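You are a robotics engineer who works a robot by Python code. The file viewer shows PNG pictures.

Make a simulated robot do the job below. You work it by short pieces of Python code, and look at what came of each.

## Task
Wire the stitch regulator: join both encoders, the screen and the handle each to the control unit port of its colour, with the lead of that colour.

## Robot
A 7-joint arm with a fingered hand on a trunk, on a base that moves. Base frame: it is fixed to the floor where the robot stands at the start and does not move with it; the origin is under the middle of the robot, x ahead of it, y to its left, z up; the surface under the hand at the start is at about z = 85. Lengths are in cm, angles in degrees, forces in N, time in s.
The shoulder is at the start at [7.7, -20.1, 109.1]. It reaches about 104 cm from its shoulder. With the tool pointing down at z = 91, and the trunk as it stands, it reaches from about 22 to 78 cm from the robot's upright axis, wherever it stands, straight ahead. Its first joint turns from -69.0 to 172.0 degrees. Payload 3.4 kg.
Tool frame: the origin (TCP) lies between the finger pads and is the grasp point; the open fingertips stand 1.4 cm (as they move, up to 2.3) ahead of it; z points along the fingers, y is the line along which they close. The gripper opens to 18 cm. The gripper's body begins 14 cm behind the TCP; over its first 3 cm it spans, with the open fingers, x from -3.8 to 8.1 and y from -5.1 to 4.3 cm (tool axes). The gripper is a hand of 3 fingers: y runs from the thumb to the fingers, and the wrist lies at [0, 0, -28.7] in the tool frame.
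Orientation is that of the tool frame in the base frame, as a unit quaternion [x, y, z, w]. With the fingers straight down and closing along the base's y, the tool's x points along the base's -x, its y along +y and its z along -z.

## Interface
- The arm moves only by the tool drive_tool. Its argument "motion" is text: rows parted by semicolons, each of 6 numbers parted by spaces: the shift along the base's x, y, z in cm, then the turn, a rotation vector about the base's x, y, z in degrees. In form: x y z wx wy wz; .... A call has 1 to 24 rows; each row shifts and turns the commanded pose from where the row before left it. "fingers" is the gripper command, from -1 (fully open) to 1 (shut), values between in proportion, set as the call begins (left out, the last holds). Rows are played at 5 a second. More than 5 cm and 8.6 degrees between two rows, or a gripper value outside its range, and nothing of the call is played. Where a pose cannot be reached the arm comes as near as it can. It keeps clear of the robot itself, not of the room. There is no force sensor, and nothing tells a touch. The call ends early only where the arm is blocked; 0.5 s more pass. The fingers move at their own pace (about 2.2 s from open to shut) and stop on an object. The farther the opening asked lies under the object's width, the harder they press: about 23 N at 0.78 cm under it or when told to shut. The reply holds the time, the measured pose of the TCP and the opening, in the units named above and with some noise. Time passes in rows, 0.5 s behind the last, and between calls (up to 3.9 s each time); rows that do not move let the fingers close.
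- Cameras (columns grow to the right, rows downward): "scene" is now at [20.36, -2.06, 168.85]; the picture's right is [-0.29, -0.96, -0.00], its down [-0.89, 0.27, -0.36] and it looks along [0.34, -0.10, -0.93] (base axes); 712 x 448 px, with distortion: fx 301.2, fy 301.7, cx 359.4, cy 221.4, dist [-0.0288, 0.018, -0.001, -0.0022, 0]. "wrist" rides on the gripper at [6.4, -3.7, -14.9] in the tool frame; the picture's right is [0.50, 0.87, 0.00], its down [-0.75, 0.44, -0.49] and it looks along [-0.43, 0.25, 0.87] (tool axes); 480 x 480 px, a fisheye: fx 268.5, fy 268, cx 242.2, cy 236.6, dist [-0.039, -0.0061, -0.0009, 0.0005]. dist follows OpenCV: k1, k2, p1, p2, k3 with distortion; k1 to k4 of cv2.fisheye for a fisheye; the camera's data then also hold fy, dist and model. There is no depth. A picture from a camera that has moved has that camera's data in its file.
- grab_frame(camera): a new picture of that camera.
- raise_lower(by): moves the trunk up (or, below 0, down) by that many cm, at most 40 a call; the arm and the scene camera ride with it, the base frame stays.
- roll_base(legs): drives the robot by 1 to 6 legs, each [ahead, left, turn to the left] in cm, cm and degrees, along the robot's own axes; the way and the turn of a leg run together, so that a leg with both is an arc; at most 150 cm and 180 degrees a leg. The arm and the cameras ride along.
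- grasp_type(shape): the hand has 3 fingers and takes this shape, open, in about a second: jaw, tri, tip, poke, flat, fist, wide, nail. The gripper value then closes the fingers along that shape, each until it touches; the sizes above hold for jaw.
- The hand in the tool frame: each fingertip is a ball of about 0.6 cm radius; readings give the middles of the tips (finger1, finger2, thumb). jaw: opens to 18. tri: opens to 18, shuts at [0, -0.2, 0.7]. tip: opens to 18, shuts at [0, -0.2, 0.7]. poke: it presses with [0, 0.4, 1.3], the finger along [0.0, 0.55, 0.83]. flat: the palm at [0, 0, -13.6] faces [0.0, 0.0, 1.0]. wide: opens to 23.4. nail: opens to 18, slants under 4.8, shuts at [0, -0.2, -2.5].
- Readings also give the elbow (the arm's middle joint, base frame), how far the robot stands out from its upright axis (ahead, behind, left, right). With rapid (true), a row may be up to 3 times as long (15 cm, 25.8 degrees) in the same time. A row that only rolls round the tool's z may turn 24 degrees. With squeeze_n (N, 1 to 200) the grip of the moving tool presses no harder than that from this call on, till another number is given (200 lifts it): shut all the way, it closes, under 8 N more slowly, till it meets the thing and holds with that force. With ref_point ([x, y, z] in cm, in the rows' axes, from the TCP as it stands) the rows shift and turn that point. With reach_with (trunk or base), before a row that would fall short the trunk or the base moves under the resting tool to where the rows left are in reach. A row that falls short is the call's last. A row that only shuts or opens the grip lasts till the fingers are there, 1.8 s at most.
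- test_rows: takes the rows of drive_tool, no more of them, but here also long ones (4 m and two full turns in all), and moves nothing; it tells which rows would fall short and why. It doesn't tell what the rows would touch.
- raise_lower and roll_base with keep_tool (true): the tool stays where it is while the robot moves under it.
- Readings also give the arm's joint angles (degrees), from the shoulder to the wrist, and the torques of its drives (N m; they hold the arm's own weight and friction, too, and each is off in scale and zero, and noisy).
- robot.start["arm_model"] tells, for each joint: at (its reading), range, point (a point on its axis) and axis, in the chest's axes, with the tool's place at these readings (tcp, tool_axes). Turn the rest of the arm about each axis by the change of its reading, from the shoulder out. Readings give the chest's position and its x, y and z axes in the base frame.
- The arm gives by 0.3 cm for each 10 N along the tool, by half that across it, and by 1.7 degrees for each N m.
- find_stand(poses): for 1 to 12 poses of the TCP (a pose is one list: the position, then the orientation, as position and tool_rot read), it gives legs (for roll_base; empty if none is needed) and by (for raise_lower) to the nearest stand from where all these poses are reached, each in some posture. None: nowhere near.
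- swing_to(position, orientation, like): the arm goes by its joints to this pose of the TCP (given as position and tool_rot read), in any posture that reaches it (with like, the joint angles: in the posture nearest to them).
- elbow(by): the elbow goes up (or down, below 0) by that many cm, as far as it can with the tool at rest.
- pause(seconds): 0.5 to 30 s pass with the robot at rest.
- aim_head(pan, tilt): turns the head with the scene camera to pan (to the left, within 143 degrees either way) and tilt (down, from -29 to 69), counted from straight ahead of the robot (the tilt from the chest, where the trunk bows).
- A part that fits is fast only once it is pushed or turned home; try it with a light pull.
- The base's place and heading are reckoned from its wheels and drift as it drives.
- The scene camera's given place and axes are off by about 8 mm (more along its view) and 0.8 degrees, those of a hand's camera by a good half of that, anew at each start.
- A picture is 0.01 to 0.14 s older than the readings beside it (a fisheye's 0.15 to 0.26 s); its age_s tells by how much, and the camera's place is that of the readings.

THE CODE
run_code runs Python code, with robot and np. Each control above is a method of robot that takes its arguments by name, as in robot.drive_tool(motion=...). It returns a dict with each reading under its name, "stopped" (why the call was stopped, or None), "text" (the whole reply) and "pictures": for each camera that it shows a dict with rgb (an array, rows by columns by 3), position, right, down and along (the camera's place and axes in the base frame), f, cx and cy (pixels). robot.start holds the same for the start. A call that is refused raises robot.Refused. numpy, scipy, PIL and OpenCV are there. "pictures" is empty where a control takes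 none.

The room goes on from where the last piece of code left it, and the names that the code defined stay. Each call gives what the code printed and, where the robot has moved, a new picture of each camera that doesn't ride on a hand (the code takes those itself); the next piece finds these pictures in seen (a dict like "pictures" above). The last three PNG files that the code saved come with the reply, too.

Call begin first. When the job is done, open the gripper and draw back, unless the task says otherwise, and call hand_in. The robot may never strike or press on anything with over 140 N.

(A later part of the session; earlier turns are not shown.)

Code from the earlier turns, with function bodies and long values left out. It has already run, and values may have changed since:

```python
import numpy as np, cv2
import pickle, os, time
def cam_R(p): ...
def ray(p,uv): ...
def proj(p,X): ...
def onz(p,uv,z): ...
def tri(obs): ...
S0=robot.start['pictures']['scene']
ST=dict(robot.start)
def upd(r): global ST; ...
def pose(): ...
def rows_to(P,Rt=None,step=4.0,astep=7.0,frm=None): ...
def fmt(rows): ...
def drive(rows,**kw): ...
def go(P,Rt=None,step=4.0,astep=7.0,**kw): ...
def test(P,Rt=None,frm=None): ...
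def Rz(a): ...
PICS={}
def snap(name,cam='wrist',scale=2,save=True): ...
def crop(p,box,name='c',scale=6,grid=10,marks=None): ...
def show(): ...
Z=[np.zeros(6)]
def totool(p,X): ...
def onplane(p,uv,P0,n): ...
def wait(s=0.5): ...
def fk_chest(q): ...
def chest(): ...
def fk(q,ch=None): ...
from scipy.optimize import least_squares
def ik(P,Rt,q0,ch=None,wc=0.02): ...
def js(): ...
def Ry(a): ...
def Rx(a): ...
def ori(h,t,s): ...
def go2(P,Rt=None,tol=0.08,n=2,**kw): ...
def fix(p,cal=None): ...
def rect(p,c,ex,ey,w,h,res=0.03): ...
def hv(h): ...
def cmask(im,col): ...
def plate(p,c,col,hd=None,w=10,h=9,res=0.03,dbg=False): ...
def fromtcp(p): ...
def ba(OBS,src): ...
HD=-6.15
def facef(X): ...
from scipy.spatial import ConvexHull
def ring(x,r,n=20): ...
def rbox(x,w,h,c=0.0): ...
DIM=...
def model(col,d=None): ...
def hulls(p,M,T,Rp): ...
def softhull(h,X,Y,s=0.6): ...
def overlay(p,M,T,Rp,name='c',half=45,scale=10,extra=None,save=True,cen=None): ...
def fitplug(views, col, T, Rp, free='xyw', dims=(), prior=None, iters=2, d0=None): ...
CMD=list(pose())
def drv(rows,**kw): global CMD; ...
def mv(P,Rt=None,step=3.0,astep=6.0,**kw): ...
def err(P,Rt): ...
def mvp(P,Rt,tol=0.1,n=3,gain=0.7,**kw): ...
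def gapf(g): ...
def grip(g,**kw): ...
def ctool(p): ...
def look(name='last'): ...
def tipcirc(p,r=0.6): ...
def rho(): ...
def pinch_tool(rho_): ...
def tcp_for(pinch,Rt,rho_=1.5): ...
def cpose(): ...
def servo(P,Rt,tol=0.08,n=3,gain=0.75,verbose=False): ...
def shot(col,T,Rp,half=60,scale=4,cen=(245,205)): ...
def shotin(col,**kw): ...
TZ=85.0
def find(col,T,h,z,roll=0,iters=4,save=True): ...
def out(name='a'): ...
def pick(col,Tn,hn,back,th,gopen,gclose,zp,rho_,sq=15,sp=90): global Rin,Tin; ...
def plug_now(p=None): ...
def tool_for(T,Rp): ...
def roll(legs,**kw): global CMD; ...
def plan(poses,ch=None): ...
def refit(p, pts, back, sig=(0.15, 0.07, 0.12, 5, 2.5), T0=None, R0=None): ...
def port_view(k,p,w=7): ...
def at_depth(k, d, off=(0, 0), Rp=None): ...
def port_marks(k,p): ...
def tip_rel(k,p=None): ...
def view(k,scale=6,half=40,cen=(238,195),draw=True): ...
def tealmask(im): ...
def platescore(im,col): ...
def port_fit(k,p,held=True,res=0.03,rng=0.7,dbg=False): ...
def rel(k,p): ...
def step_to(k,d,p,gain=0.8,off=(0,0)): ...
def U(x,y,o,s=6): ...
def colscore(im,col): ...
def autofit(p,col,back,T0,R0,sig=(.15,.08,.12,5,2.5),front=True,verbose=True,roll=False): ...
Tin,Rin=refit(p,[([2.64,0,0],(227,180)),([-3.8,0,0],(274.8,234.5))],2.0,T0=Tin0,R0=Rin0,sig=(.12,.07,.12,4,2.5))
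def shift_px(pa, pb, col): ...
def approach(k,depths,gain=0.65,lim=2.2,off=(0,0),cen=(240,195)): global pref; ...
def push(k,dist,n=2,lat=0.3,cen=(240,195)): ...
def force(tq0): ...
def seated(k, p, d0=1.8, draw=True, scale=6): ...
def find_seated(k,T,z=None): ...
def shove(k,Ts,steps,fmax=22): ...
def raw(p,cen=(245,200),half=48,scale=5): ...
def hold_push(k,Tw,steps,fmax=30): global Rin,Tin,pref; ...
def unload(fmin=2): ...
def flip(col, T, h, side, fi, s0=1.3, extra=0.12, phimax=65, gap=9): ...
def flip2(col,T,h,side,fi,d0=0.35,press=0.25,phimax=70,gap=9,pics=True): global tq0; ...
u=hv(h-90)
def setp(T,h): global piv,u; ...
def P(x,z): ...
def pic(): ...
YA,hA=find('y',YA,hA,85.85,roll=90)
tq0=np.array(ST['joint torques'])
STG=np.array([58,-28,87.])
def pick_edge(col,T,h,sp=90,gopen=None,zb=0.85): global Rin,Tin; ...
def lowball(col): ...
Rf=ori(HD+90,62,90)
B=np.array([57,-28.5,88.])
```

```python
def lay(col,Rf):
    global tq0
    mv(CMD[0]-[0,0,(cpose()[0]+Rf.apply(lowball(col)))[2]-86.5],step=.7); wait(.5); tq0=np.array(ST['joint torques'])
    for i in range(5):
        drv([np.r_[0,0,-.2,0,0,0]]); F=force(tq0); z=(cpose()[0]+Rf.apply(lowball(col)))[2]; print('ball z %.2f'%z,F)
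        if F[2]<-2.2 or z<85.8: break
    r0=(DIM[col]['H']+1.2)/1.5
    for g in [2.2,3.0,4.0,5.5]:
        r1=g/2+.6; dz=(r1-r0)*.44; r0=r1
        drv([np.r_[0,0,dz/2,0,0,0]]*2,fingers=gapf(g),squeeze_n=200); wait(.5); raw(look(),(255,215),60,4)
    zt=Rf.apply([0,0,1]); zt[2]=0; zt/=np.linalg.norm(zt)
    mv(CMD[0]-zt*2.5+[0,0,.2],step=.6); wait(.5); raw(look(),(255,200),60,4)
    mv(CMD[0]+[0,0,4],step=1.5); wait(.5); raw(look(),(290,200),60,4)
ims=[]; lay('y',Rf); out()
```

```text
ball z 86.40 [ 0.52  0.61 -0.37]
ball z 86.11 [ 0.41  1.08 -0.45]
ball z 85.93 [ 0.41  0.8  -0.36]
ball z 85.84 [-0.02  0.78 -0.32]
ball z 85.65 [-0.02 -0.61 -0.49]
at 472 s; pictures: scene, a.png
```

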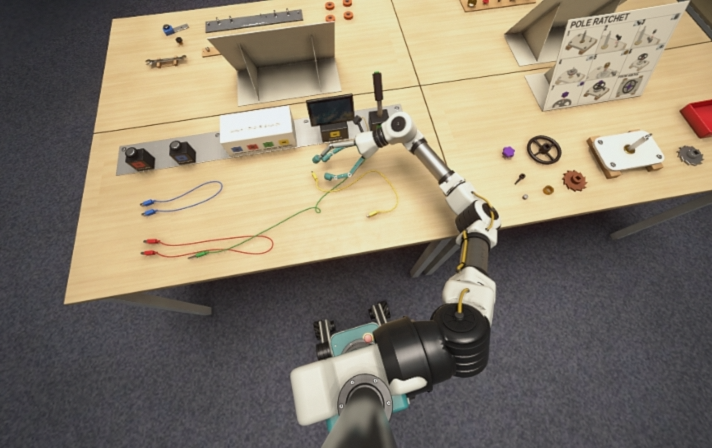

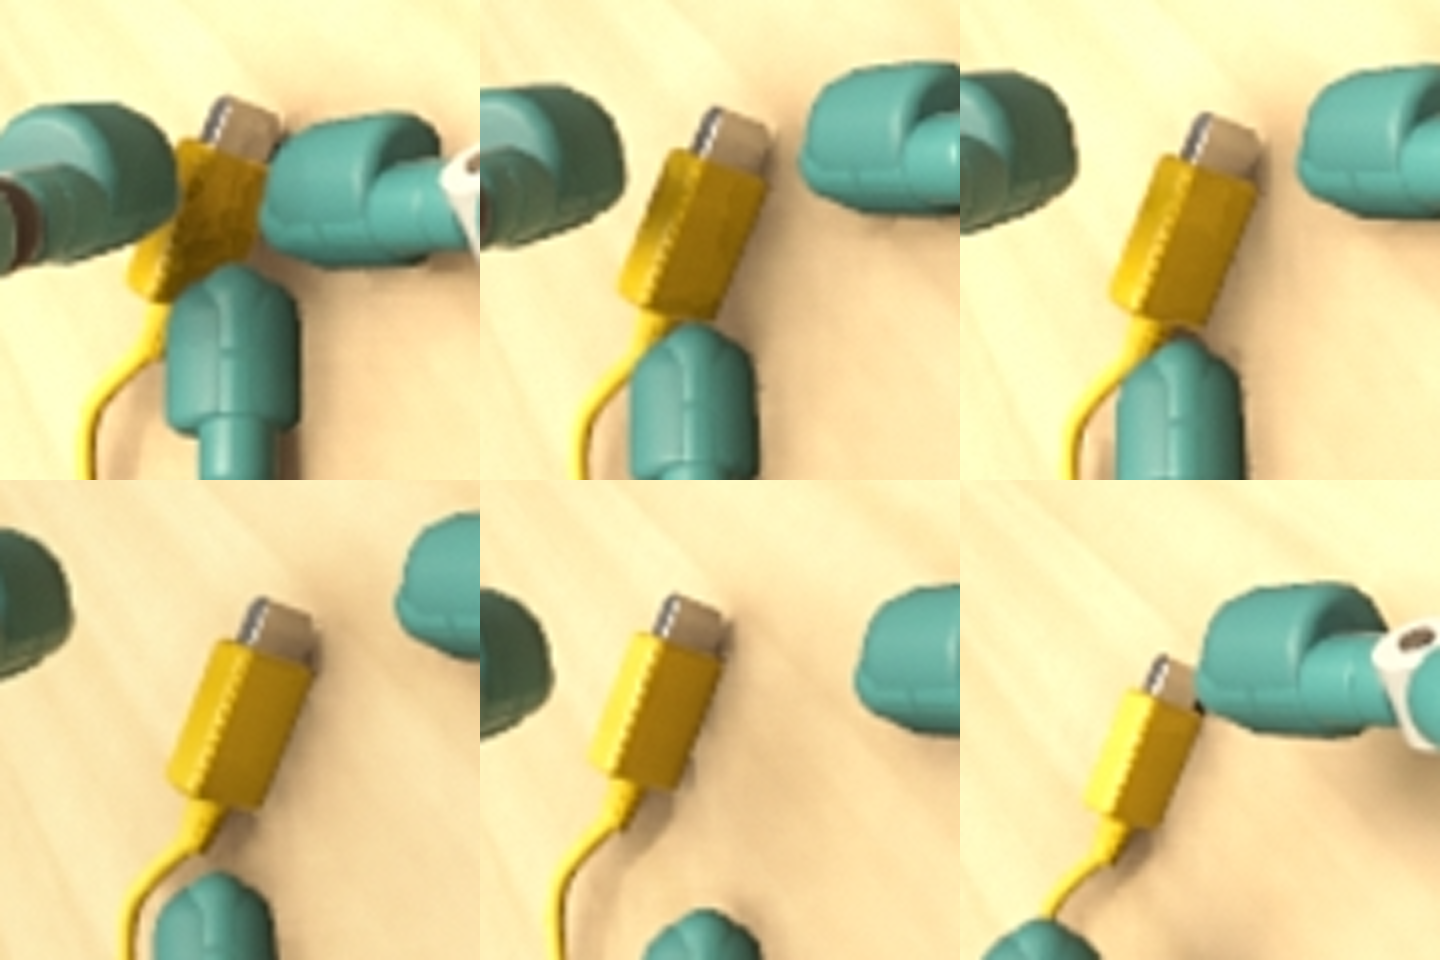

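```python
ims=[]
mv(CMD[0]+[0,2,1],ori(HD+90,0,90),step=2,astep=5)
YA,hA=find('y',[58.3,-26.6,0],HD,85.87,roll=90)
pick_edge('y',YA,hA,zb=1.33); out()
```

```text
find [ 57.64 -26.94  85.87] 10.6 40.2
find [ 57.84 -26.94  85.87] 10.7 40.3
down (array([-0.01,  0.04, -0.07]), array([ 0.24, -0.11,  0.01]))
find [ 57.76 -26.98  85.87] 11.1 50.9
plug centre from TCP: along -0.08 left 0.51
ct [ 56.63 -27.66  89.61] gap 1.3 (array([0.96, 0.89, 1.32]), array([0.65, 0.58, 0.74])) [26.15, -0.12, 8.34, 1.67, 0.88, -0.1, -0.17]
 autofit dx,dy,dz,pitchdown,yaw,roll [-0.18 -0.03  0.12 -2.57  0.39 -7.1 ] present 0.85
at 487 s; pictures: scene, a.png
```

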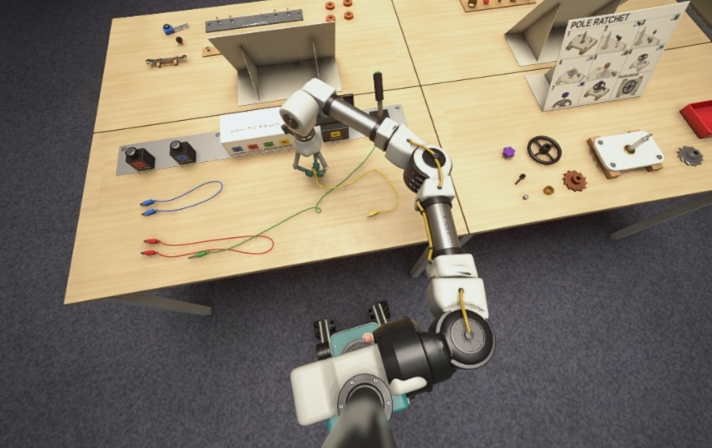

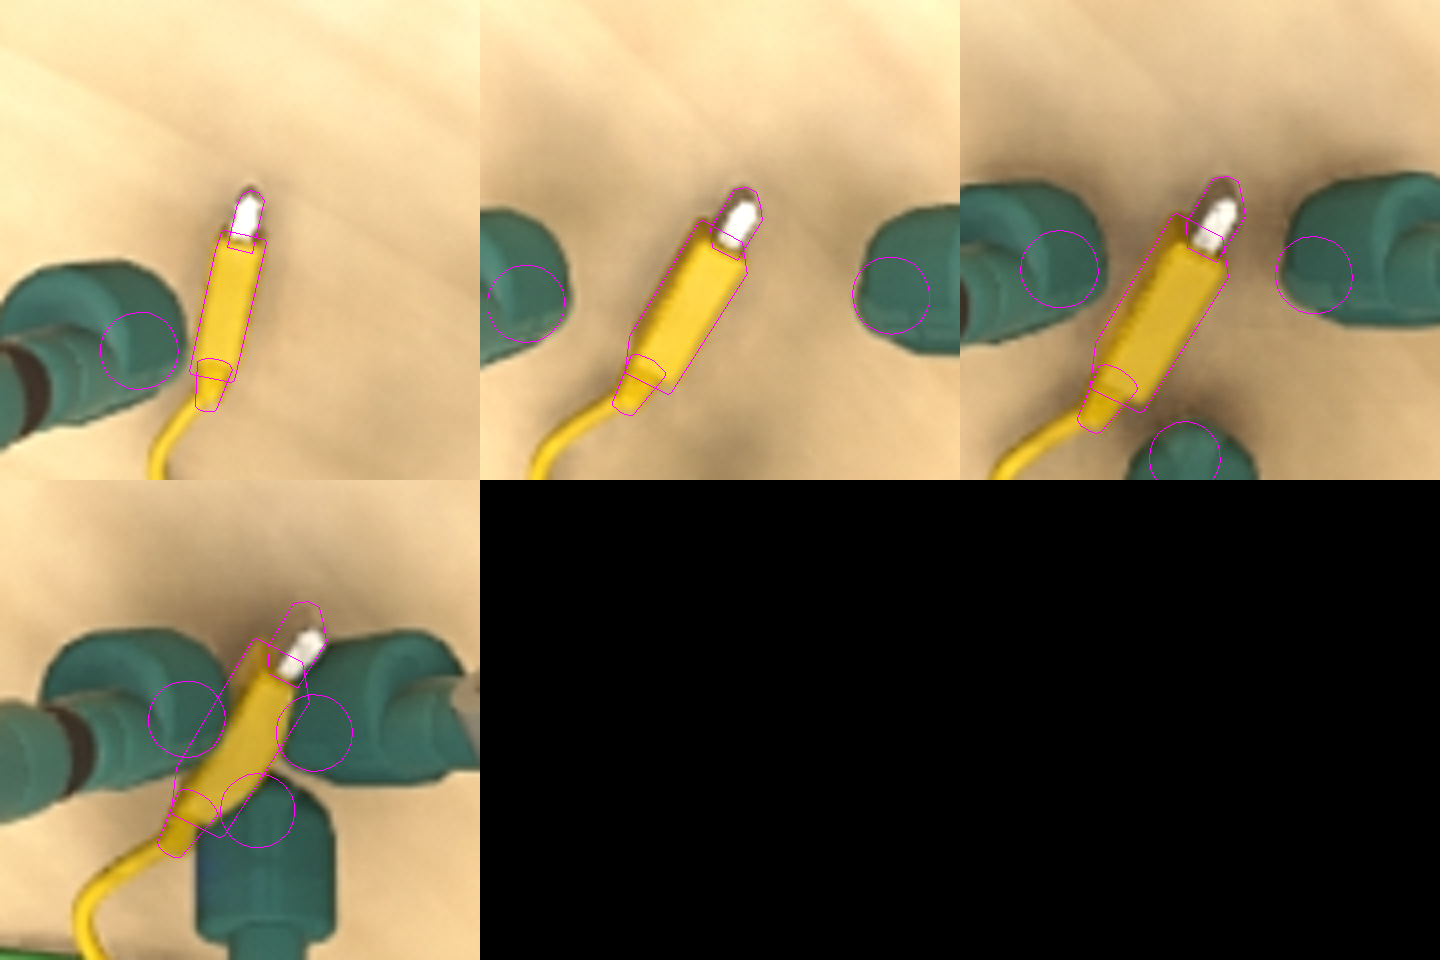

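```python
ims=[]
Rf=ori(HD+90,50,90); B=np.array([56.5,-28,87.5]); mv(B-Rf.apply(lowball('y')),Rf,step=2,astep=4); wait(.5); raw(look(),(255,215),60,4)
def lay(col,Rf,gaps=[1.9,2.4,3.2,5],retreat=True):
    global tq0
    k=0.5*np.hypot(*Rf.apply([0,0,1])[:2])
    mv(CMD[0]-[0,0,(cpose()[0]+Rf.apply(lowball(col)))[2]-86.5],step=.7); wait(.5); tq0=np.array(ST['joint torques'])
    for i in range(6):
        drv([np.r_[0,0,-.2,0,0,0]]); F=force(tq0); z=(cpose()[0]+Rf.apply(lowball(col)))[2]; print('ball z %.2f'%z,F)
        if F[2]<-2 or z<85.72: break
    wait(.5); raw(look(),(255,215),60,4)
    r0=(DIM[col]['H']+1.2)/1.5
    for g in gaps:
        r1=g/2+.6; dz=(r1-r0)*k; r0=r1
        drv([np.r_[0,0,dz/2,0,0,0]]*2,fingers=gapf(g),squeeze_n=200); wait(.5); raw(look(),(255,215),60,4)
    if retreat: mv(CMD[0]-Rf.apply([0,0,2.5]),step=.8); wait(.5); raw(look(),(255,200),60,4)
lay('y',Rf,retreat=False); out()
```

```text
ball z 86.14 [ 0.47  1.53 -1.12]
ball z 86.09 [-0.04  0.25 -0.27]
ball z 85.82 [ 0.68  1.49 -1.25]
ball z 85.57 [ 0.09  0.18 -0.18]
at 502 s; pictures: scene, a.png
```

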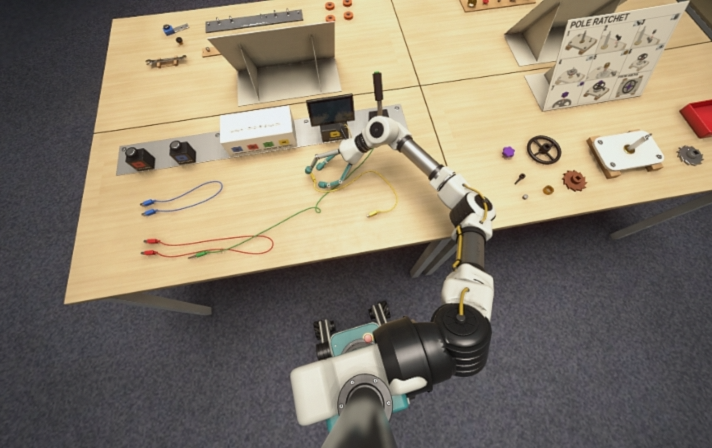

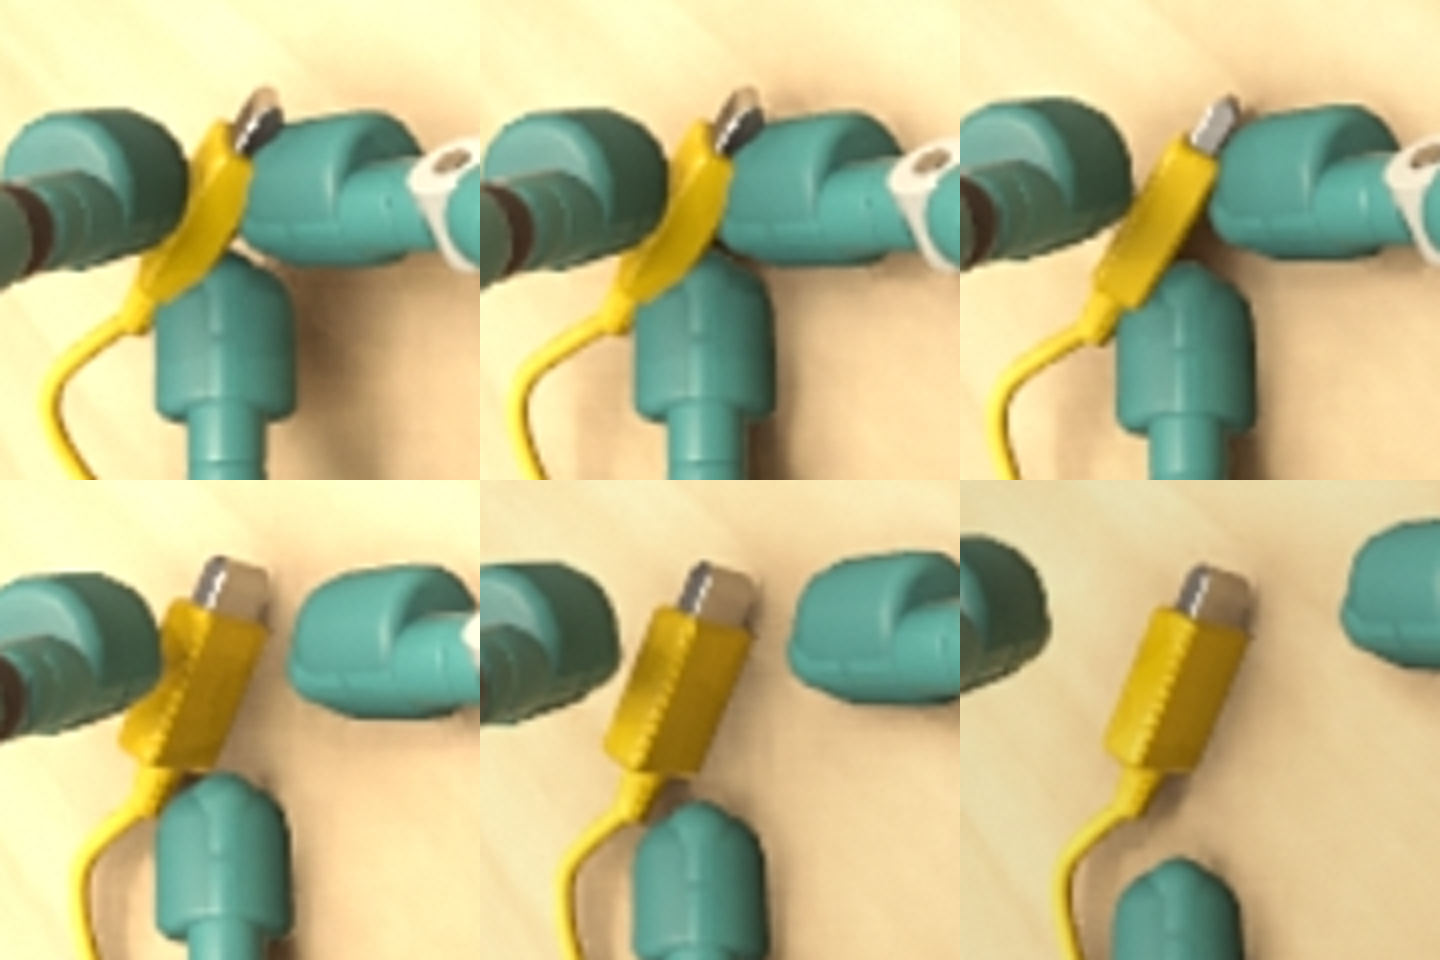

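```python
ims=[]
mv(CMD[0]+[0,0,3.5],step=1.5); mv(CMD[0]+[0,0,1],ori(HD+90,0,90),step=2,astep=6)
YA,hA=find('y',[57.7,-27.2,0],0,85.87,roll=90)
pick_edge('y',YA,hA,zb=1.15); ims=ims[-1:]
def flatten(col,hp,B,psi=50,steps=5,dx=0.17):
    global tq0
    w=DIM[col]['H']; r0=(w+1.2)/1.5
    Rf=ori(hp,psi,90); mv(np.r_[B,87.3]-Rf.apply(lowball(col)),Rf,step=2,astep=5)
    servo(np.r_[B,86.2]-Rf.apply(lowball(col)),Rf,n=1); print(servo(np.r_[B,85.7]-Rf.apply(lowball(col)),Rf,n=1))
    wait(.5); raw(look(),(255,215),60,4); tq0=np.array(ST['joint torques'])
    P,Rc=cpose(); th=P+Rc.apply([0,-r0,.7]); bias=CMD[0]-P; z0=th[2]; z1=TZ+.05+w+.62
    for i in range(1,steps+1):
        r=r0+.22*i; t=th-hv(hp)*dx*i; t[2]=z0+(z1-z0)*i/steps
        a=np.degrees(np.arcsin((t[2]-85.78)/(1.5*r))); Rt=ori(hp,a,90)
        mv(t-Rt.apply([0,-r,.7])+bias,Rt,step=2,astep=8,fingers=gapf(2*r-1.2),squeeze_n=200); wait(.5); p=look(); raw(p,(245,215),60,4)
        print(i,round(a),'thumb',p['ct'][0]+p['ct'][1].apply(ST['fingertips'][2]),force(tq0))
flatten('y',HD+90,[56.5,-28]); out()
```

```text
find [ 57.57 -26.36  85.87] 5.9 32.5
find [ 57.78 -26.23  85.87] 6.4 40.8
down (array([ 0.16, -0.01,  0.06]), array([-0.23, -0.02,  0.09]))
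find [ 57.69 -26.24  85.87] 7.1 53.1
plug centre from TCP: along 0.07 left 0.43
ct [ 56.43 -27.21  89.47] gap 1.33 (array([0.81, 0.71, 1.24]), array([0.56, 0.53, 0.69])) [25.97, -0.23, 8.48, 1.58, 0.84, -0.17, -0.18]
 autofit dx,dy,dz,pitchdown,yaw,roll [-0.21 -0.03  0.18 -4.41  0.47 -5.79] present 0.87
(array([-0.02, -0.08, -0.16]), array([ 0.24,  0.26, -0.21]))
1 39 thumb [ 56.74 -26.85  87.31] [ 1.18  1.05 -0.49]
2 29 thumb [ 56.78 -27.03  87.23] [ 1.66  1.47 -0.04]
3 23 thumb [ 56.66 -27.04  87.01] [ 2.01  2.13 -1.16]
4 17 thumb [ 56.8  -27.55  86.98] [1.82 1.15 0.48]
5 13 thumb [ 56.73 -27.4   86.65] [ 2.02  0.82 -0.11]
at 529 s; pictures: scene, a.png
```

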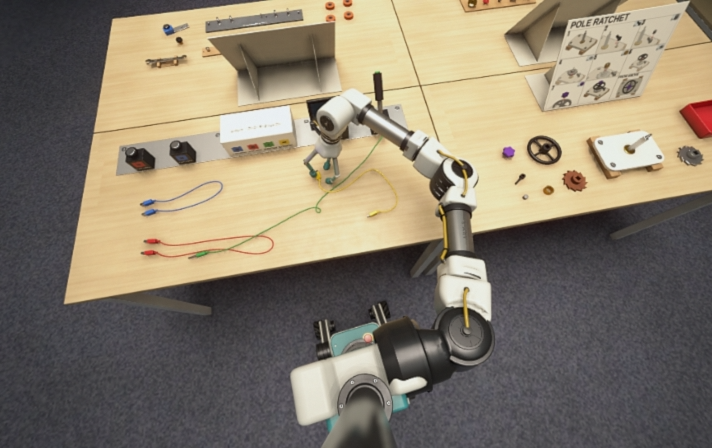

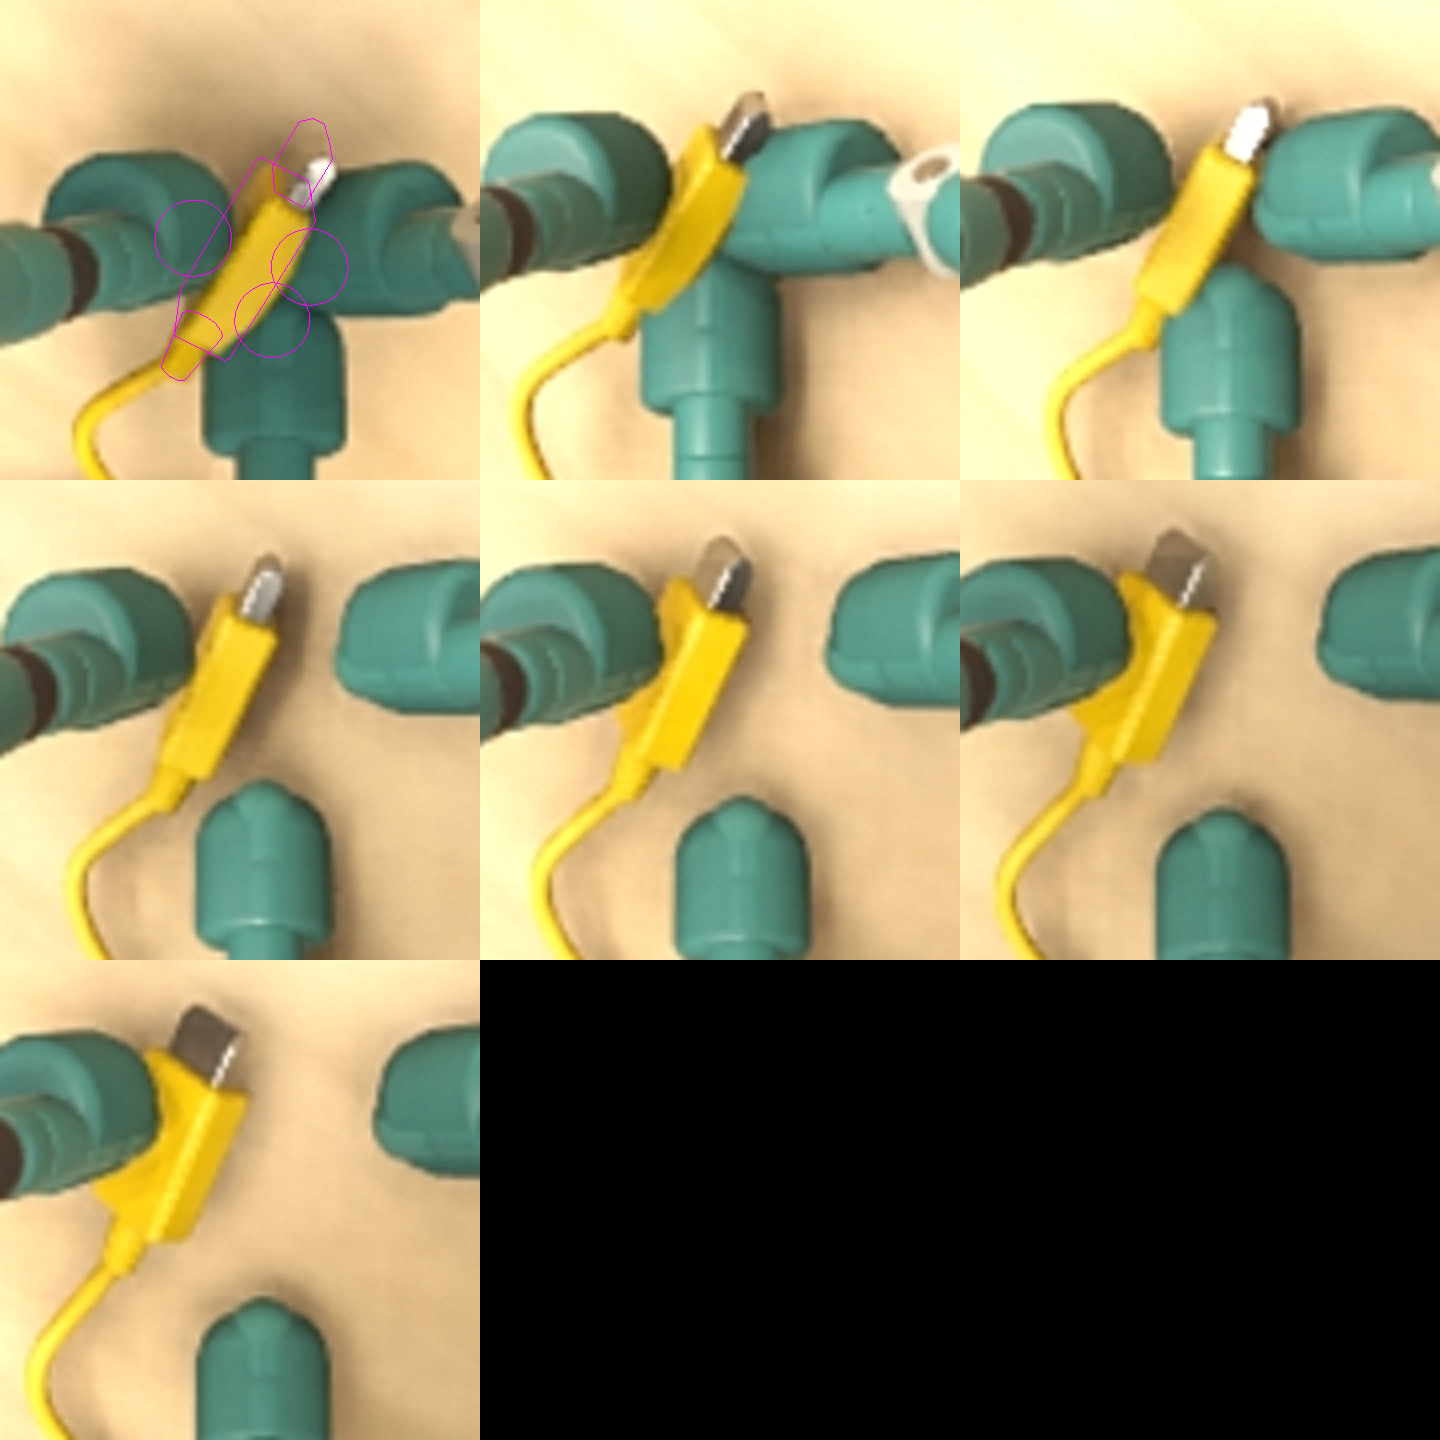

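```python
ims=[]
for dz in [.4,.5,2.5]:
    mv(CMD[0]+[0,0,dz],step=.25 if dz<1 else .8); wait(1); raw(look(),(235,205),60,4)
wait(2)
YA,hA=find('y',[57.8,-27.6,0],-3,85.52,roll=0)
out()
```

```text
find [ 57.15 -27.14  85.52] 5.1 78.8
at 538 s; pictures: scene, a.png
```

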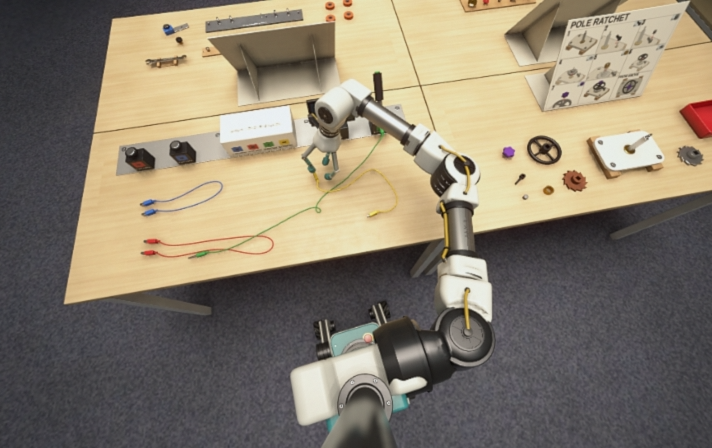

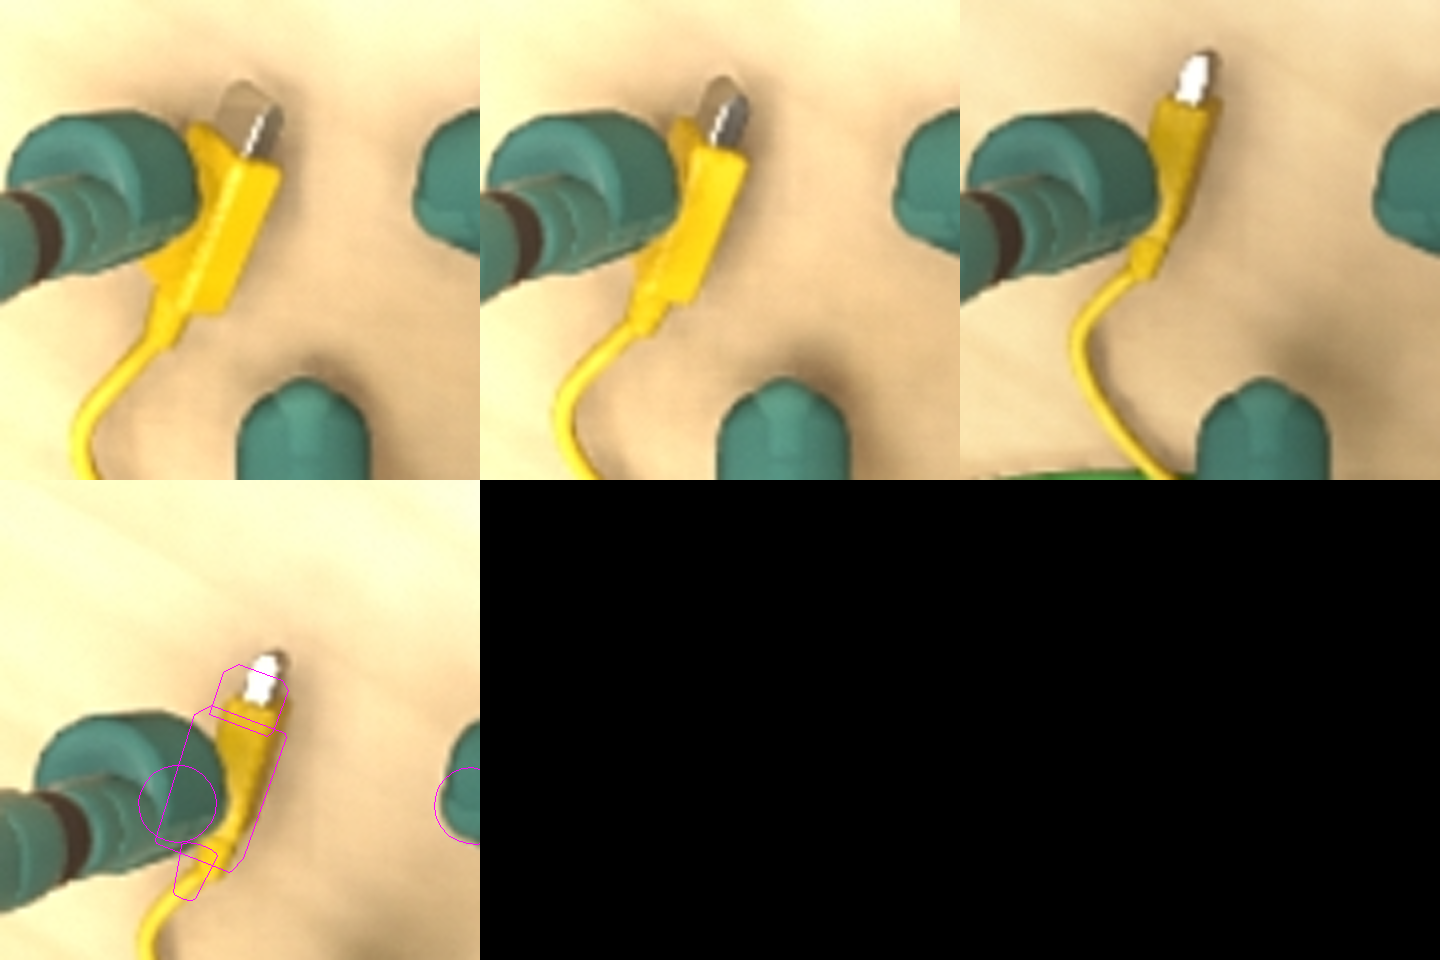

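```python
p=fix(PICS['h_jaw']); P,Rr=PICS['h_jaw']['tcp']; P,Rr=ctool(PICS['h_jaw'])
for off in [0.5,0.7]:
    print('thumb knuckle',Rr.inv().apply(onplane(p,(121,220),P+Rr.apply([off,0,0]),Rr.apply([1,0,0]))[0]-P))
    n=Rr.apply([.5,-.866,0]); print('f1 knuckle',Rr.inv().apply(onplane(p,(378,222),P+n*off,n)[0]-P))
def ins_ori(th,pitch=9,rollerr=2,hd=None): return Rz(HD if hd is None else hd)*Ry(pitch)*Rx(90-rollerr)*ori(0,th,210)
def ik2(P,Rt,q0,ch):
    q,e,ea,el=ik(np.array(P),Rt,q0,ch); p,Rr,pts,axs=fk(q,ch)
    print(np.round(q),round(e,2),round(ea,1),'elbow',np.round(el),'wrist',np.round(pts[5],1),'j6 axis',axs[5]); return q
c,C=chest()
for dx,dy in [(0,0),(-10,0),(-10,10),(-18,10),(-10,20)]:
    ch=(c+[dx,dy,0],C); print('base shift',dx,dy); q=np.array([70,50,-65,110,-130,60,-60.])
    q=ik2([56,-27,86.5],ori(5,65,210),q,ch)
    q=ik2([58,-30,93],ins_ori(65,9,45),q,ch)
    q=ik2([66,-38.5,90],ins_ori(65),q,ch)
    q=ik2([68,-20,90],ins_ori(65),q,ch)
```

```text
thumb knuckle [ 0.5  -5.75 -6.76]
f1 knuckle [ 5.07  2.35 -6.78]
thumb knuckle [ 0.7  -5.68 -7.05]
f1 knuckle [ 5.1   2.14 -7.05]
base shift 0 0
[ 104.   19. -125.  115. -164.   77.    0.] 0.0 0.0 elbow [ 31. -56. 123.] wrist [ 30.1 -29.3  98.6] j6 axis [-0.32 -0.53 -0.78]
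[  74.   44.  -79.  119. -162.   65.    2.] 0.0 0.0 elbow [ 22. -70. 109.] wrist [ 32.8 -35.9 105.6] j6 axis [-0.48  0.22 -0.85]
[  17.   14.   -2.   96. -134.   32.  -58.] 0.0 0.0 elbow [  6. -55.  83.] wrist [ 39.2 -47.8  94.5] j6 axis [-0.21  0.84  0.5 ]
[  21.   -8.   -7.   92. -162.   31.  -51.] 0.0 0.0 elbow [  9. -40.  83.] wrist [ 41.2 -29.3  94.5] j6 axis [-0.25  0.89  0.38]
base shift -10 0
[  97.   22. -116.   98. -164.   63.  -14.] 0.0 0.0 elbow [ 21. -58. 119.] wrist [ 30.1 -29.3  98.6] j6 axis [-0.38 -0.31 -0.87]
[  77.   38.  -78.  100. -157.   53.   -6.] 0.0 0.0 elbow [ 15. -67. 110.] wrist [ 32.8 -35.9 105.6] j6 axis [-0.48  0.34 -0.81]
[  34.   19.  -16.   74. -125.   21.  -58.] 0.0 0.0 elbow [  5. -58.  89.] wrist [ 39.2 -47.8  94.5] j6 axis [-0.21  0.84  0.5 ]
[  37.   -7.   -7.   67. -154.   22.  -56.] 0.0 0.0 elbow [  8. -41.  88.] wrist [ 41.2 -29.3  94.5] j6 axis [-0.22  0.86  0.46]
base shift -10 10
[ 117.   14. -147.  103. -164.   54.   16.] 0.13 1.7 elbow [ 20. -43. 131.] wrist [ 30.3 -28.5  99.2] j6 axis [-0.26 -0.75 -0.62]
[  68.   50.  -66.  100. -150.   45.  -19.] 0.01 0.0 elbow [  9. -63. 108.] wrist [ 32.8 -35.9 105.6] j6 axis [-0.47  0.55 -0.69]
[ 66.  49. -82.  69. -98. -10. -33.] 0.0 0.0 elbow [  9. -63. 106.] wrist [ 39.2 -47.8  94.5] j6 axis [-0.32  0.95  0.08]
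[ 61.  30. -81.  70. -42. -23. -96.] 0.0 0.0 elbow [ 14. -52. 100.] wrist [ 41.2 -29.3  94.5] j6 axis [0.01 0.41 0.91]
base shift -18 10
[  91.   33. -107.   86. -164.   45.  -28.] 0.01 0.1 elbow [ 10. -54. 116.] wrist [ 30.1 -29.3  98.7] j6 axis [-0.42 -0.07 -0.91]
[  70.   41.  -65.   81. -143.   38.  -32.] 0.0 0.0 elbow [  5. -59. 107.] wrist [ 32.8 -35.9 105.6] j6 axis [-0.44  0.71 -0.54]
[  82.   36. -105.   46. -116.  -16.    4.] 0.0 0.0 elbow [  9. -56. 111.] wrist [ 39.2 -47.8  94.5] j6 axis [-0.36  0.77 -0.52]
[ 68.  19. -77.  41. -89.  -7. -48.] 0.0 0.0 elbow [ 10. -45. 103.] wrist [ 41.2 -29.3  94.5] j6 axis [-0.26  0.9   0.34]
base shift -10 20
[  39.   46.  -38.  103. -162.   47.  -78.] 0.0 0.0 elbow [  2. -52.  97.] wrist [ 30.1 -29.3  98.6] j6 axis [-0.35  0.71 -0.61]
[  46.   52.  -37.   96. -136.   40.  -49.] 0.0 0.0 elbow [  3. -55. 102.] wrist [ 32.8 -35.9 105.5] j6 axis [-0.36  0.88 -0.31]
[  82.   53. -105.   62. -120.  -19.    4.] 0.0 0.0 elbow [  9. -55. 113.] wrist [ 39.2 -47.8  94.5] j6 axis [-0.36  0.78 -0.52]
[ 57.  38. -71.  68. -60. -11. -81.] 0.0 0.0 elbow [ 11. -47. 100.] wrist [ 41.2 -29.3  94.5] j6 axis [-0.08  0.6   0.79]
at 538 s; pictures: none, as the robot has not moved
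```

```python
def cyl(c,a,r,l0,l1,n=20):
    a=a/np.linalg.norm(a); u=np.cross(a,[.3,.5,.8]);u/=np.linalg.norm(u);v=np.cross(a,u); t=np.linspace(0,2*np.pi,n,endpoint=False)
    rg=r*(np.cos(t)[:,None]*u+np.sin(t)[:,None]*v); return np.r_[c+a*l0+rg,c+a*l1+rg]
def armparts(q,ch=None):
    p,Rr,pts,axs=fk(q,ch); W=p+Rr.apply([0,0,-28.7]); a6=axs[5]; a5=axs[4]
    return dict(j6=cyl(W,a6,4.6,-5.5,5.5),br=cyl(W,a6,4.6,5.5,10),br2=cyl(W,-a6,4.6,5.5,10),j7=cyl(W,axs[6],4.3,0,11),fore=cyl(W,a5,3.6,-28,-9))
ims=[]
for p,q,ch,box in [(S0,robot.start['joint angles'],(np.array(robot.start['chest position']),np.array(robot.start['chest axes']).T),(150,60,370,280)),(PICS['s1'],[169.7,61.6,-124.0,96.0,-57.9,115.2,149.6],(np.array([6.12,-0.52,109.39]),np.array(robot.start['chest axes']).T),(470,0,690,220))]:
    im=cv2.resize(p['rgb'][box[1]:box[3],box[0]:box[2]],None,fx=3.2,fy=3.2,interpolation=cv2.INTER_CUBIC).copy()
    for k,v in armparts(q,ch).items():
        uv=proj(p,v); h=uv[ConvexHull(uv).vertices]; cv2.polylines(im,[((h-box[:2])*3.2).astype(np.int32)],True,dict(br=(255,0,0),br2=(0,0,255)).get(k,(255,0,255)),1)
    ims.append(im)
out()
```

```text
at 538 s; pictures: a.png
```

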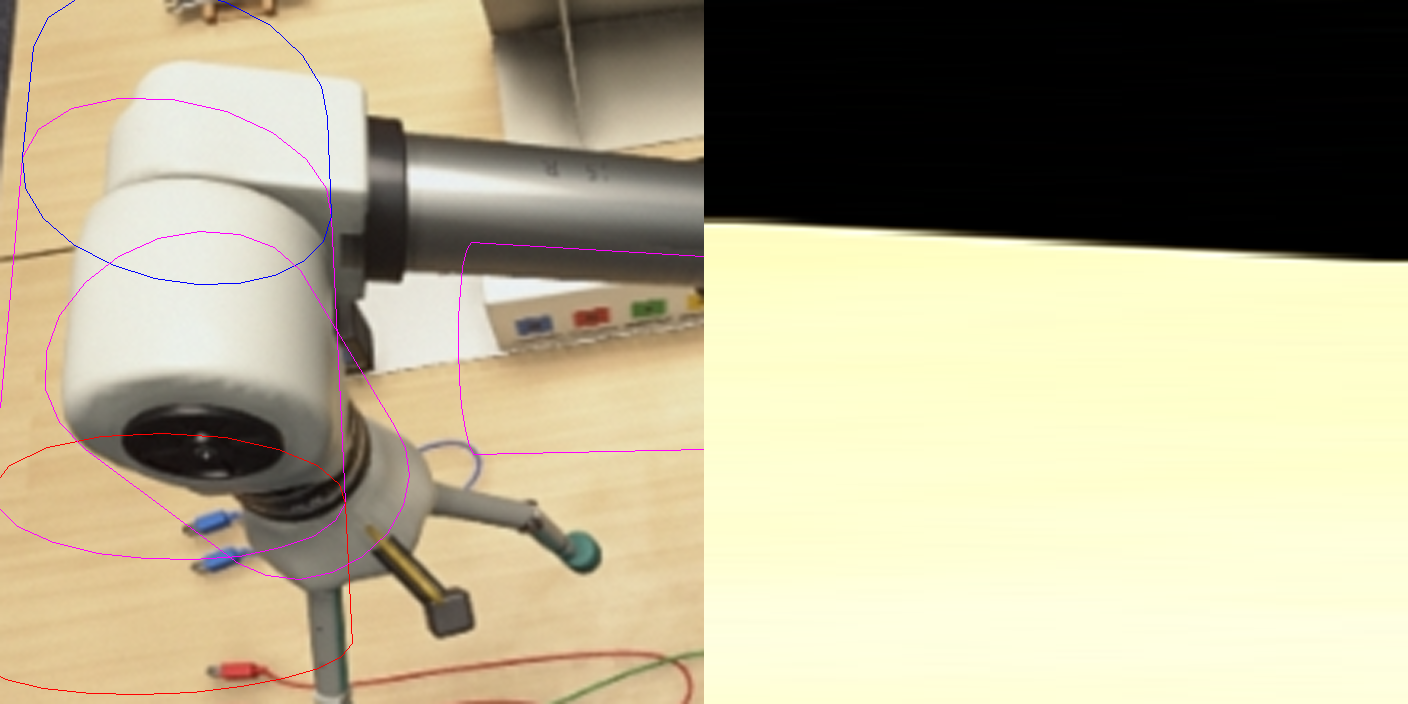

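```python
def fk_fast(q,ch):
    return fk(q,ch)
def sweep(P,Rt,ch):
    # all postures along the elbow circle (current branch): returns list of (elbow z, q)
    res=[]
    for j3 in range(-140,-10,15):
        def f(x):
            q=np.r_[x[:2],j3,x[2:]]; p,Rr,_,_=fk(q,ch); return np.r_[(p-P)*2,np.degrees((Rr*Rt.inv()).as_rotvec())]
        x0=np.array([80,40,100,-140,45,-30.]) if not res else np.delete(res[-1][1],2)
        s=least_squares(f,x0,max_nfev=30)
        if s.cost<.05: q=np.r_[s.x[:2],j3,s.x[2:]]; res.append((fk(q,ch)[2][3][2],q))
    return res
c,C=chest()
t0=time.time()
for dz,dx,dy in [(10,0,0),(10,-5,-12),(10,0,-20)]:
    ch=(c+[dx-1.5,dy,dz],np.eye(3)); print('shift',dx,dy,dz)
    for nm,P,Rt in [('pick',[56,-27,86.5],ori(25,65,210)),('yS',[66,-38.5,90],ins_ori(65)),('yC',[68,-20,90],ins_ori(65))]:
        print(' ',nm,[(int(z),int(q[1]),int(q[3]),int(q[4]),int(q[5])) for z,q in sweep(np.array(P),Rt,ch)])
print(time.time()-t0)
```

```text
shift 0 0 10
  pick [(129, 20, 108, -191, 56), (124, 30, 107, -190, 51), (119, 37, 107, -188, 46), (115, 41, 106, -185, 43), (110, 42, 106, -181, 40), (106, 40, 105, -176, 38), (101, 37, 103, -170, 36), (97, 29, 102, -163, 36), (93, 18, 101, -155, 38)]
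  yS [(121, 35, 79, -52, -51), (118, 40, 79, -57, -44), (114, 43, 78, -62, -38), (111, 44, 78, -66, -32), (107, 43, 78, -70, -26), (104, 41, 78, -73, -19), (100, 36, 77, -76, -12), (96, 27, 79, -61, -5), (92, 12, 91, 12, -16)]
  yC [(119, 13, 73, -30, -56), (115, 18, 72, -37, -51), (110, 21, 71, -43, -45), (106, 22, 70, -48, -40), (102, 21, 70, -53, -34), (99, 17, 69, -57, -27), (96, 11, 69, -59, -20), (93, 2, 70, -52, -13), (93, -11, 76, -16, -13)]
shift -5 -12 10
  pick [(129, 0, 90, -178, 51), (124, 11, 90, -180, 49), (119, 18, 90, -180, 47), (113, 22, 90, -180, 45), (108, 23, 90, -179, 43), (103, 22, 89, -177, 41), (99, 17, 89, -175, 40), (95, 10, 88, -171, 39), (92, 0, 88, -168, 38)]
  yS [(120, 19, 69, -38, -50), (116, 23, 68, -45, -44), (112, 26, 67, -50, -39), (108, 27, 67, -55, -33), (104, 26, 66, -60, -27), (101, 23, 66, -64, -21), (98, 17, 66, -65, -14), (95, 8, 67, -51, -8), (93, -3, 76, -1, -14)]
  yC [(116, -4, 48, -21, -46), (112, 0, 47, -30, -42), (109, 1, 45, -39, -39), (106, 1, 44, -48, -34), (104, 0, 43, -58, -29), (102, -2, 42, -69, -24), (100, -5, 41, -81, -18), (99, -10, 41, -96, -12), (99, -14, 43, -119, -6)]
shift 0 -20 10
  pick [(130, -11, 89, -169, 57), (124, 0, 90, -174, 58), (118, 8, 91, -179, 57), (112, 13, 91, -182, 55), (106, 15, 92, -184, 53), (100, 13, 92, -185, 50), (96, 8, 92, -186, 47), (93, 0, 92, -184, 43), (92, -11, 91, -180, 39)]
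  yS [(119, 12, 76, -28, -59), (114, 18, 75, -35, -54), (110, 21, 74, -41, -49), (106, 22, 74, -47, -43), (102, 20, 73, -51, -37), (98, 16, 73, -55, -30), (95, 10, 72, -57, -22), (93, 0, 73, -52, -15), (93, -13, 78, -19, -14)]
  yC [(115, -11, 50, -13, -52), (111, -8, 48, -23, -49), (108, -6, 46, -33, -45), (105, -6, 44, -44, -41), (103, -7, 43, -55, -36), (101, -10, 42, -67, -30), (100, -13, 41, -81, -24), (99, -18, 41, -96, -18), (99, -22, 42, -117, -12)]
3.7720370292663574
at 538 s; pictures: none, as the robot has not moved
```

```python
def lowest(q,ch):
    p,Rr,pts,axs=fk(q,ch); W=p+Rr.apply([0,0,-28.7]); a6=axs[5]; a5=axs[4]
    v=np.r_[cyl(W,a6,3.9,-7.7,3.9),cyl(W-a6*4,a5,3.2,-22,0)]
    return v[:,2].min()-85.05
def insO(th,side,pitch=9,rollerr=2):
    return Rz(HD)*Ry(pitch)*Rx((90-rollerr)*(1 if side=='R' else -1))*ori(0,th,210 if side=='R' else 90)
def sweep(P,Rt,ch,j3s=(-125,-100,-75,-50)):
    res=[]
    for j3 in j3s:
        def f(x):
            q=np.r_[x[:2],j3,x[2:]]; p,Rr,_,_=fk(q,ch); return np.r_[(p-P)*2,np.degrees((Rr*Rt.inv()).as_rotvec())]
        s=least_squares(f,np.array([80,35,90,-20,-45,-90.]),max_nfev=40)
        if s.cost<.05:
            q=np.r_[s.x[:2],j3,s.x[2:]]
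            if q[5]>0: q[4]+=180;q[5]*=-1;q[6]+=180
            q[4:]=(q[4:]+180)%360-180
            res.append('z%d q2 %d q4 %d w(%d %d %d) cl %.1f'%(fk(q,ch)[2][3][2],q[1],q[3],q[4],q[5],q[6],lowest(q,ch)))
    return res
for dz,dx,dy in [(10,0,0),(10,0,15),(10,0,30)]:
    ch=(c+[dx-1.5,dy,dz],np.eye(3)); print('shift',dx,dy,dz)
    for nm,P,Rt in [('pickR',[56,-27,86.5],ori(5,65,210)),('yS R',[66,-38.5,90],insO(65,'R')),('yC R',[68,-20,90],insO(65,'R')),('pickL',[56,-27,86.5],ori(5,65,90)),('yS L',[66,-38.5,90],insO(65,'L')),('yC L',[68,-20,90],insO(65,'L'))]:
        print(' ',nm,' | '.join(sweep(np.array(P),Rt,ch)))
```

```text
shift 0 0 10
  pickR z115 q2 27 q4 102 w(-13 -72 -177) cl 5.2 | z106 q2 31 q4 101 w(-20 -68 163) cl 5.0 | z99 q2 27 q4 100 w(-27 -63 144) cl 5.0 | z92 q2 15 q4 99 w(-32 -54 121) cl 5.0
  yS R z118 q2 40 q4 79 w(-57 -44 -53) cl 2.6 | z112 q2 44 q4 78 w(-65 -34 -63) cl 1.9 | z106 q2 43 q4 78 w(-71 -24 -72) cl 1.3 | z100 q2 36 q4 77 w(-76 -12 -84) cl 0.9
  yC R z115 q2 18 q4 72 w(-37 -51 -67) cl 1.6 | z108 q2 22 q4 71 w(-47 -42 -82) cl 0.9 | z101 q2 20 q4 70 w(-54 -31 -97) cl 0.8 | z96 q2 11 q4 69 w(-59 -20 -117) cl 1.2
  pickL z115 q2 27 q4 102 w(-13 -72 -57) cl 5.2 | z106 q2 31 q4 101 w(-20 -68 -76) cl 5.0 | z99 q2 27 q4 100 w(-27 -63 -95) cl 5.0 | z92 q2 15 q4 99 w(-32 -54 -118) cl 5.0
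  yS L z114 q2 12 q4 74 w(3 -94 -138) cl 1.2 | z106 q2 15 q4 69 w(-17 -91 -153) cl 0.8 | z100 q2 12 q4 66 w(-37 -83 -166) cl 0.9 | z96 q2 3 q4 63 w(-58 -71 -175) cl 1.1
  yC L z110 q2 -17 q4 34 w(11 -85 -145) cl 1.0 | z107 q2 -18 q4 27 w(-14 -81 -153) cl 0.8 | z105 q2 -21 q4 21 w(-40 -76 -157) cl 0.8 | z105 q2 -24 q4 18 w(-66 -71 -159) cl 0.8
shift 0 15 10
  pickR z118 q2 47 q4 105 w(-25 -59 -175) cl 5.2 | z111 q2 51 q4 105 w(-26 -54 169) cl 5.0 | z105 q2 48 q4 105 w(-26 -50 153) cl 5.0 | z98 q2 38 q4 105 w(-24 -46 132) cl 5.0
  yS R z120 q2 51 q4 71 w(-82 -38 -28) cl 5.5 | z116 q2 55 q4 71 w(-95 -28 -28) cl 5.5 | z112 q2 55 q4 72 w(-112 -19 -23) cl 5.3 | z108 q2 52 q4 75 w(-143 -8 -3) cl 4.3
  yC R z117 q2 35 q4 75 w(-53 -44 -55) cl 2.5 | z111 q2 39 q4 75 w(-61 -34 -66) cl 1.7 | z105 q2 37 q4 74 w(-68 -24 -76) cl 1.1 | z99 q2 30 q4 74 w(-71 -12 -92) cl 0.8
  pickL z118 q2 47 q4 105 w(-25 -59 -55) cl 5.2 | z111 q2 51 q4 105 w(-26 -54 -70) cl 5.0 | z105 q2 48 q4 105 w(-26 -50 -86) cl 5.0 | z98 q2 38 q4 105 w(-24 -46 -107) cl 5.0
  yS L z115 q2 30 q4 81 w(-5 -86 -136) cl 1.3 | z109 q2 33 q4 78 w(-20 -83 -150) cl 0.9 | z102 q2 30 q4 76 w(-34 -76 -162) cl 0.8 | z97 q2 22 q4 74 w(-49 -66 -173) cl 1.1
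  yC L z113 q2 6 q4 66 w(6 -91 -139) cl 1.2 | z106 q2 8 q4 61 w(-15 -88 -153) cl 0.8 | z101 q2 5 q4 57 w(-37 -81 -165) cl 0.9 | z97 q2 -1 q4 54 w(-60 -70 -173) cl 1.1
shift 0 30 10
  pickR z121 q2 64 q4 99 w(-41 -40 -164) cl 5.7 | z117 q2 66 q4 99 w(-39 -35 -175) cl 5.2 | z113 q2 65 q4 100 w(-35 -32 171) cl 5.0 | z108 q2 58 q4 101 w(-27 -29 151) cl 5.0
  yS R z121 q2 56 q4 54 w(-109 -41 3) cl 4.1 | z118 q2 59 q4 56 w(-127 -34 8) cl 4.0 | z115 q2 60 q4 59 w(-148 -27 17) cl 3.9 | z108 q2 55 q4 73 w(-142 -17 -4) cl -0.9
  yC R z119 q2 47 q4 69 w(-77 -38 -31) cl 5.1 | z115 q2 51 q4 69 w(-90 -28 -33) cl 4.8 | z111 q2 50 q4 69 w(-106 -18 -30) cl 5.2 | z107 q2 47 q4 73 w(-140 -6 -8) cl 4.5
  pickL z121 q2 64 q4 99 w(-41 -40 -44) cl 5.7 | z117 q2 66 q4 99 w(-39 -35 -55) cl 5.2 | z113 q2 65 q4 100 w(-35 -32 -68) cl 5.0 | z108 q2 58 q4 101 w(-27 -29 -88) cl 5.0
  yS L z117 q2 44 q4 79 w(-14 -73 -132) cl 1.5 | z112 q2 47 q4 77 w(-24 -69 -143) cl 1.0 | z107 q2 45 q4 76 w(-33 -64 -154) cl 0.8 | z101 q2 37 q4 74 w(-43 -56 -165) cl 0.9
  yC L z115 q2 24 q4 76 w(-2 -86 -137) cl 1.3 | z108 q2 27 q4 73 w(-18 -83 -151) cl 0.8 | z102 q2 24 q4 70 w(-34 -76 -163) cl 0.9 | z97 q2 16 q4 68 w(-51 -66 -173) cl 1.1
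at 538 s; pictures: none, as the robot has not moved
```

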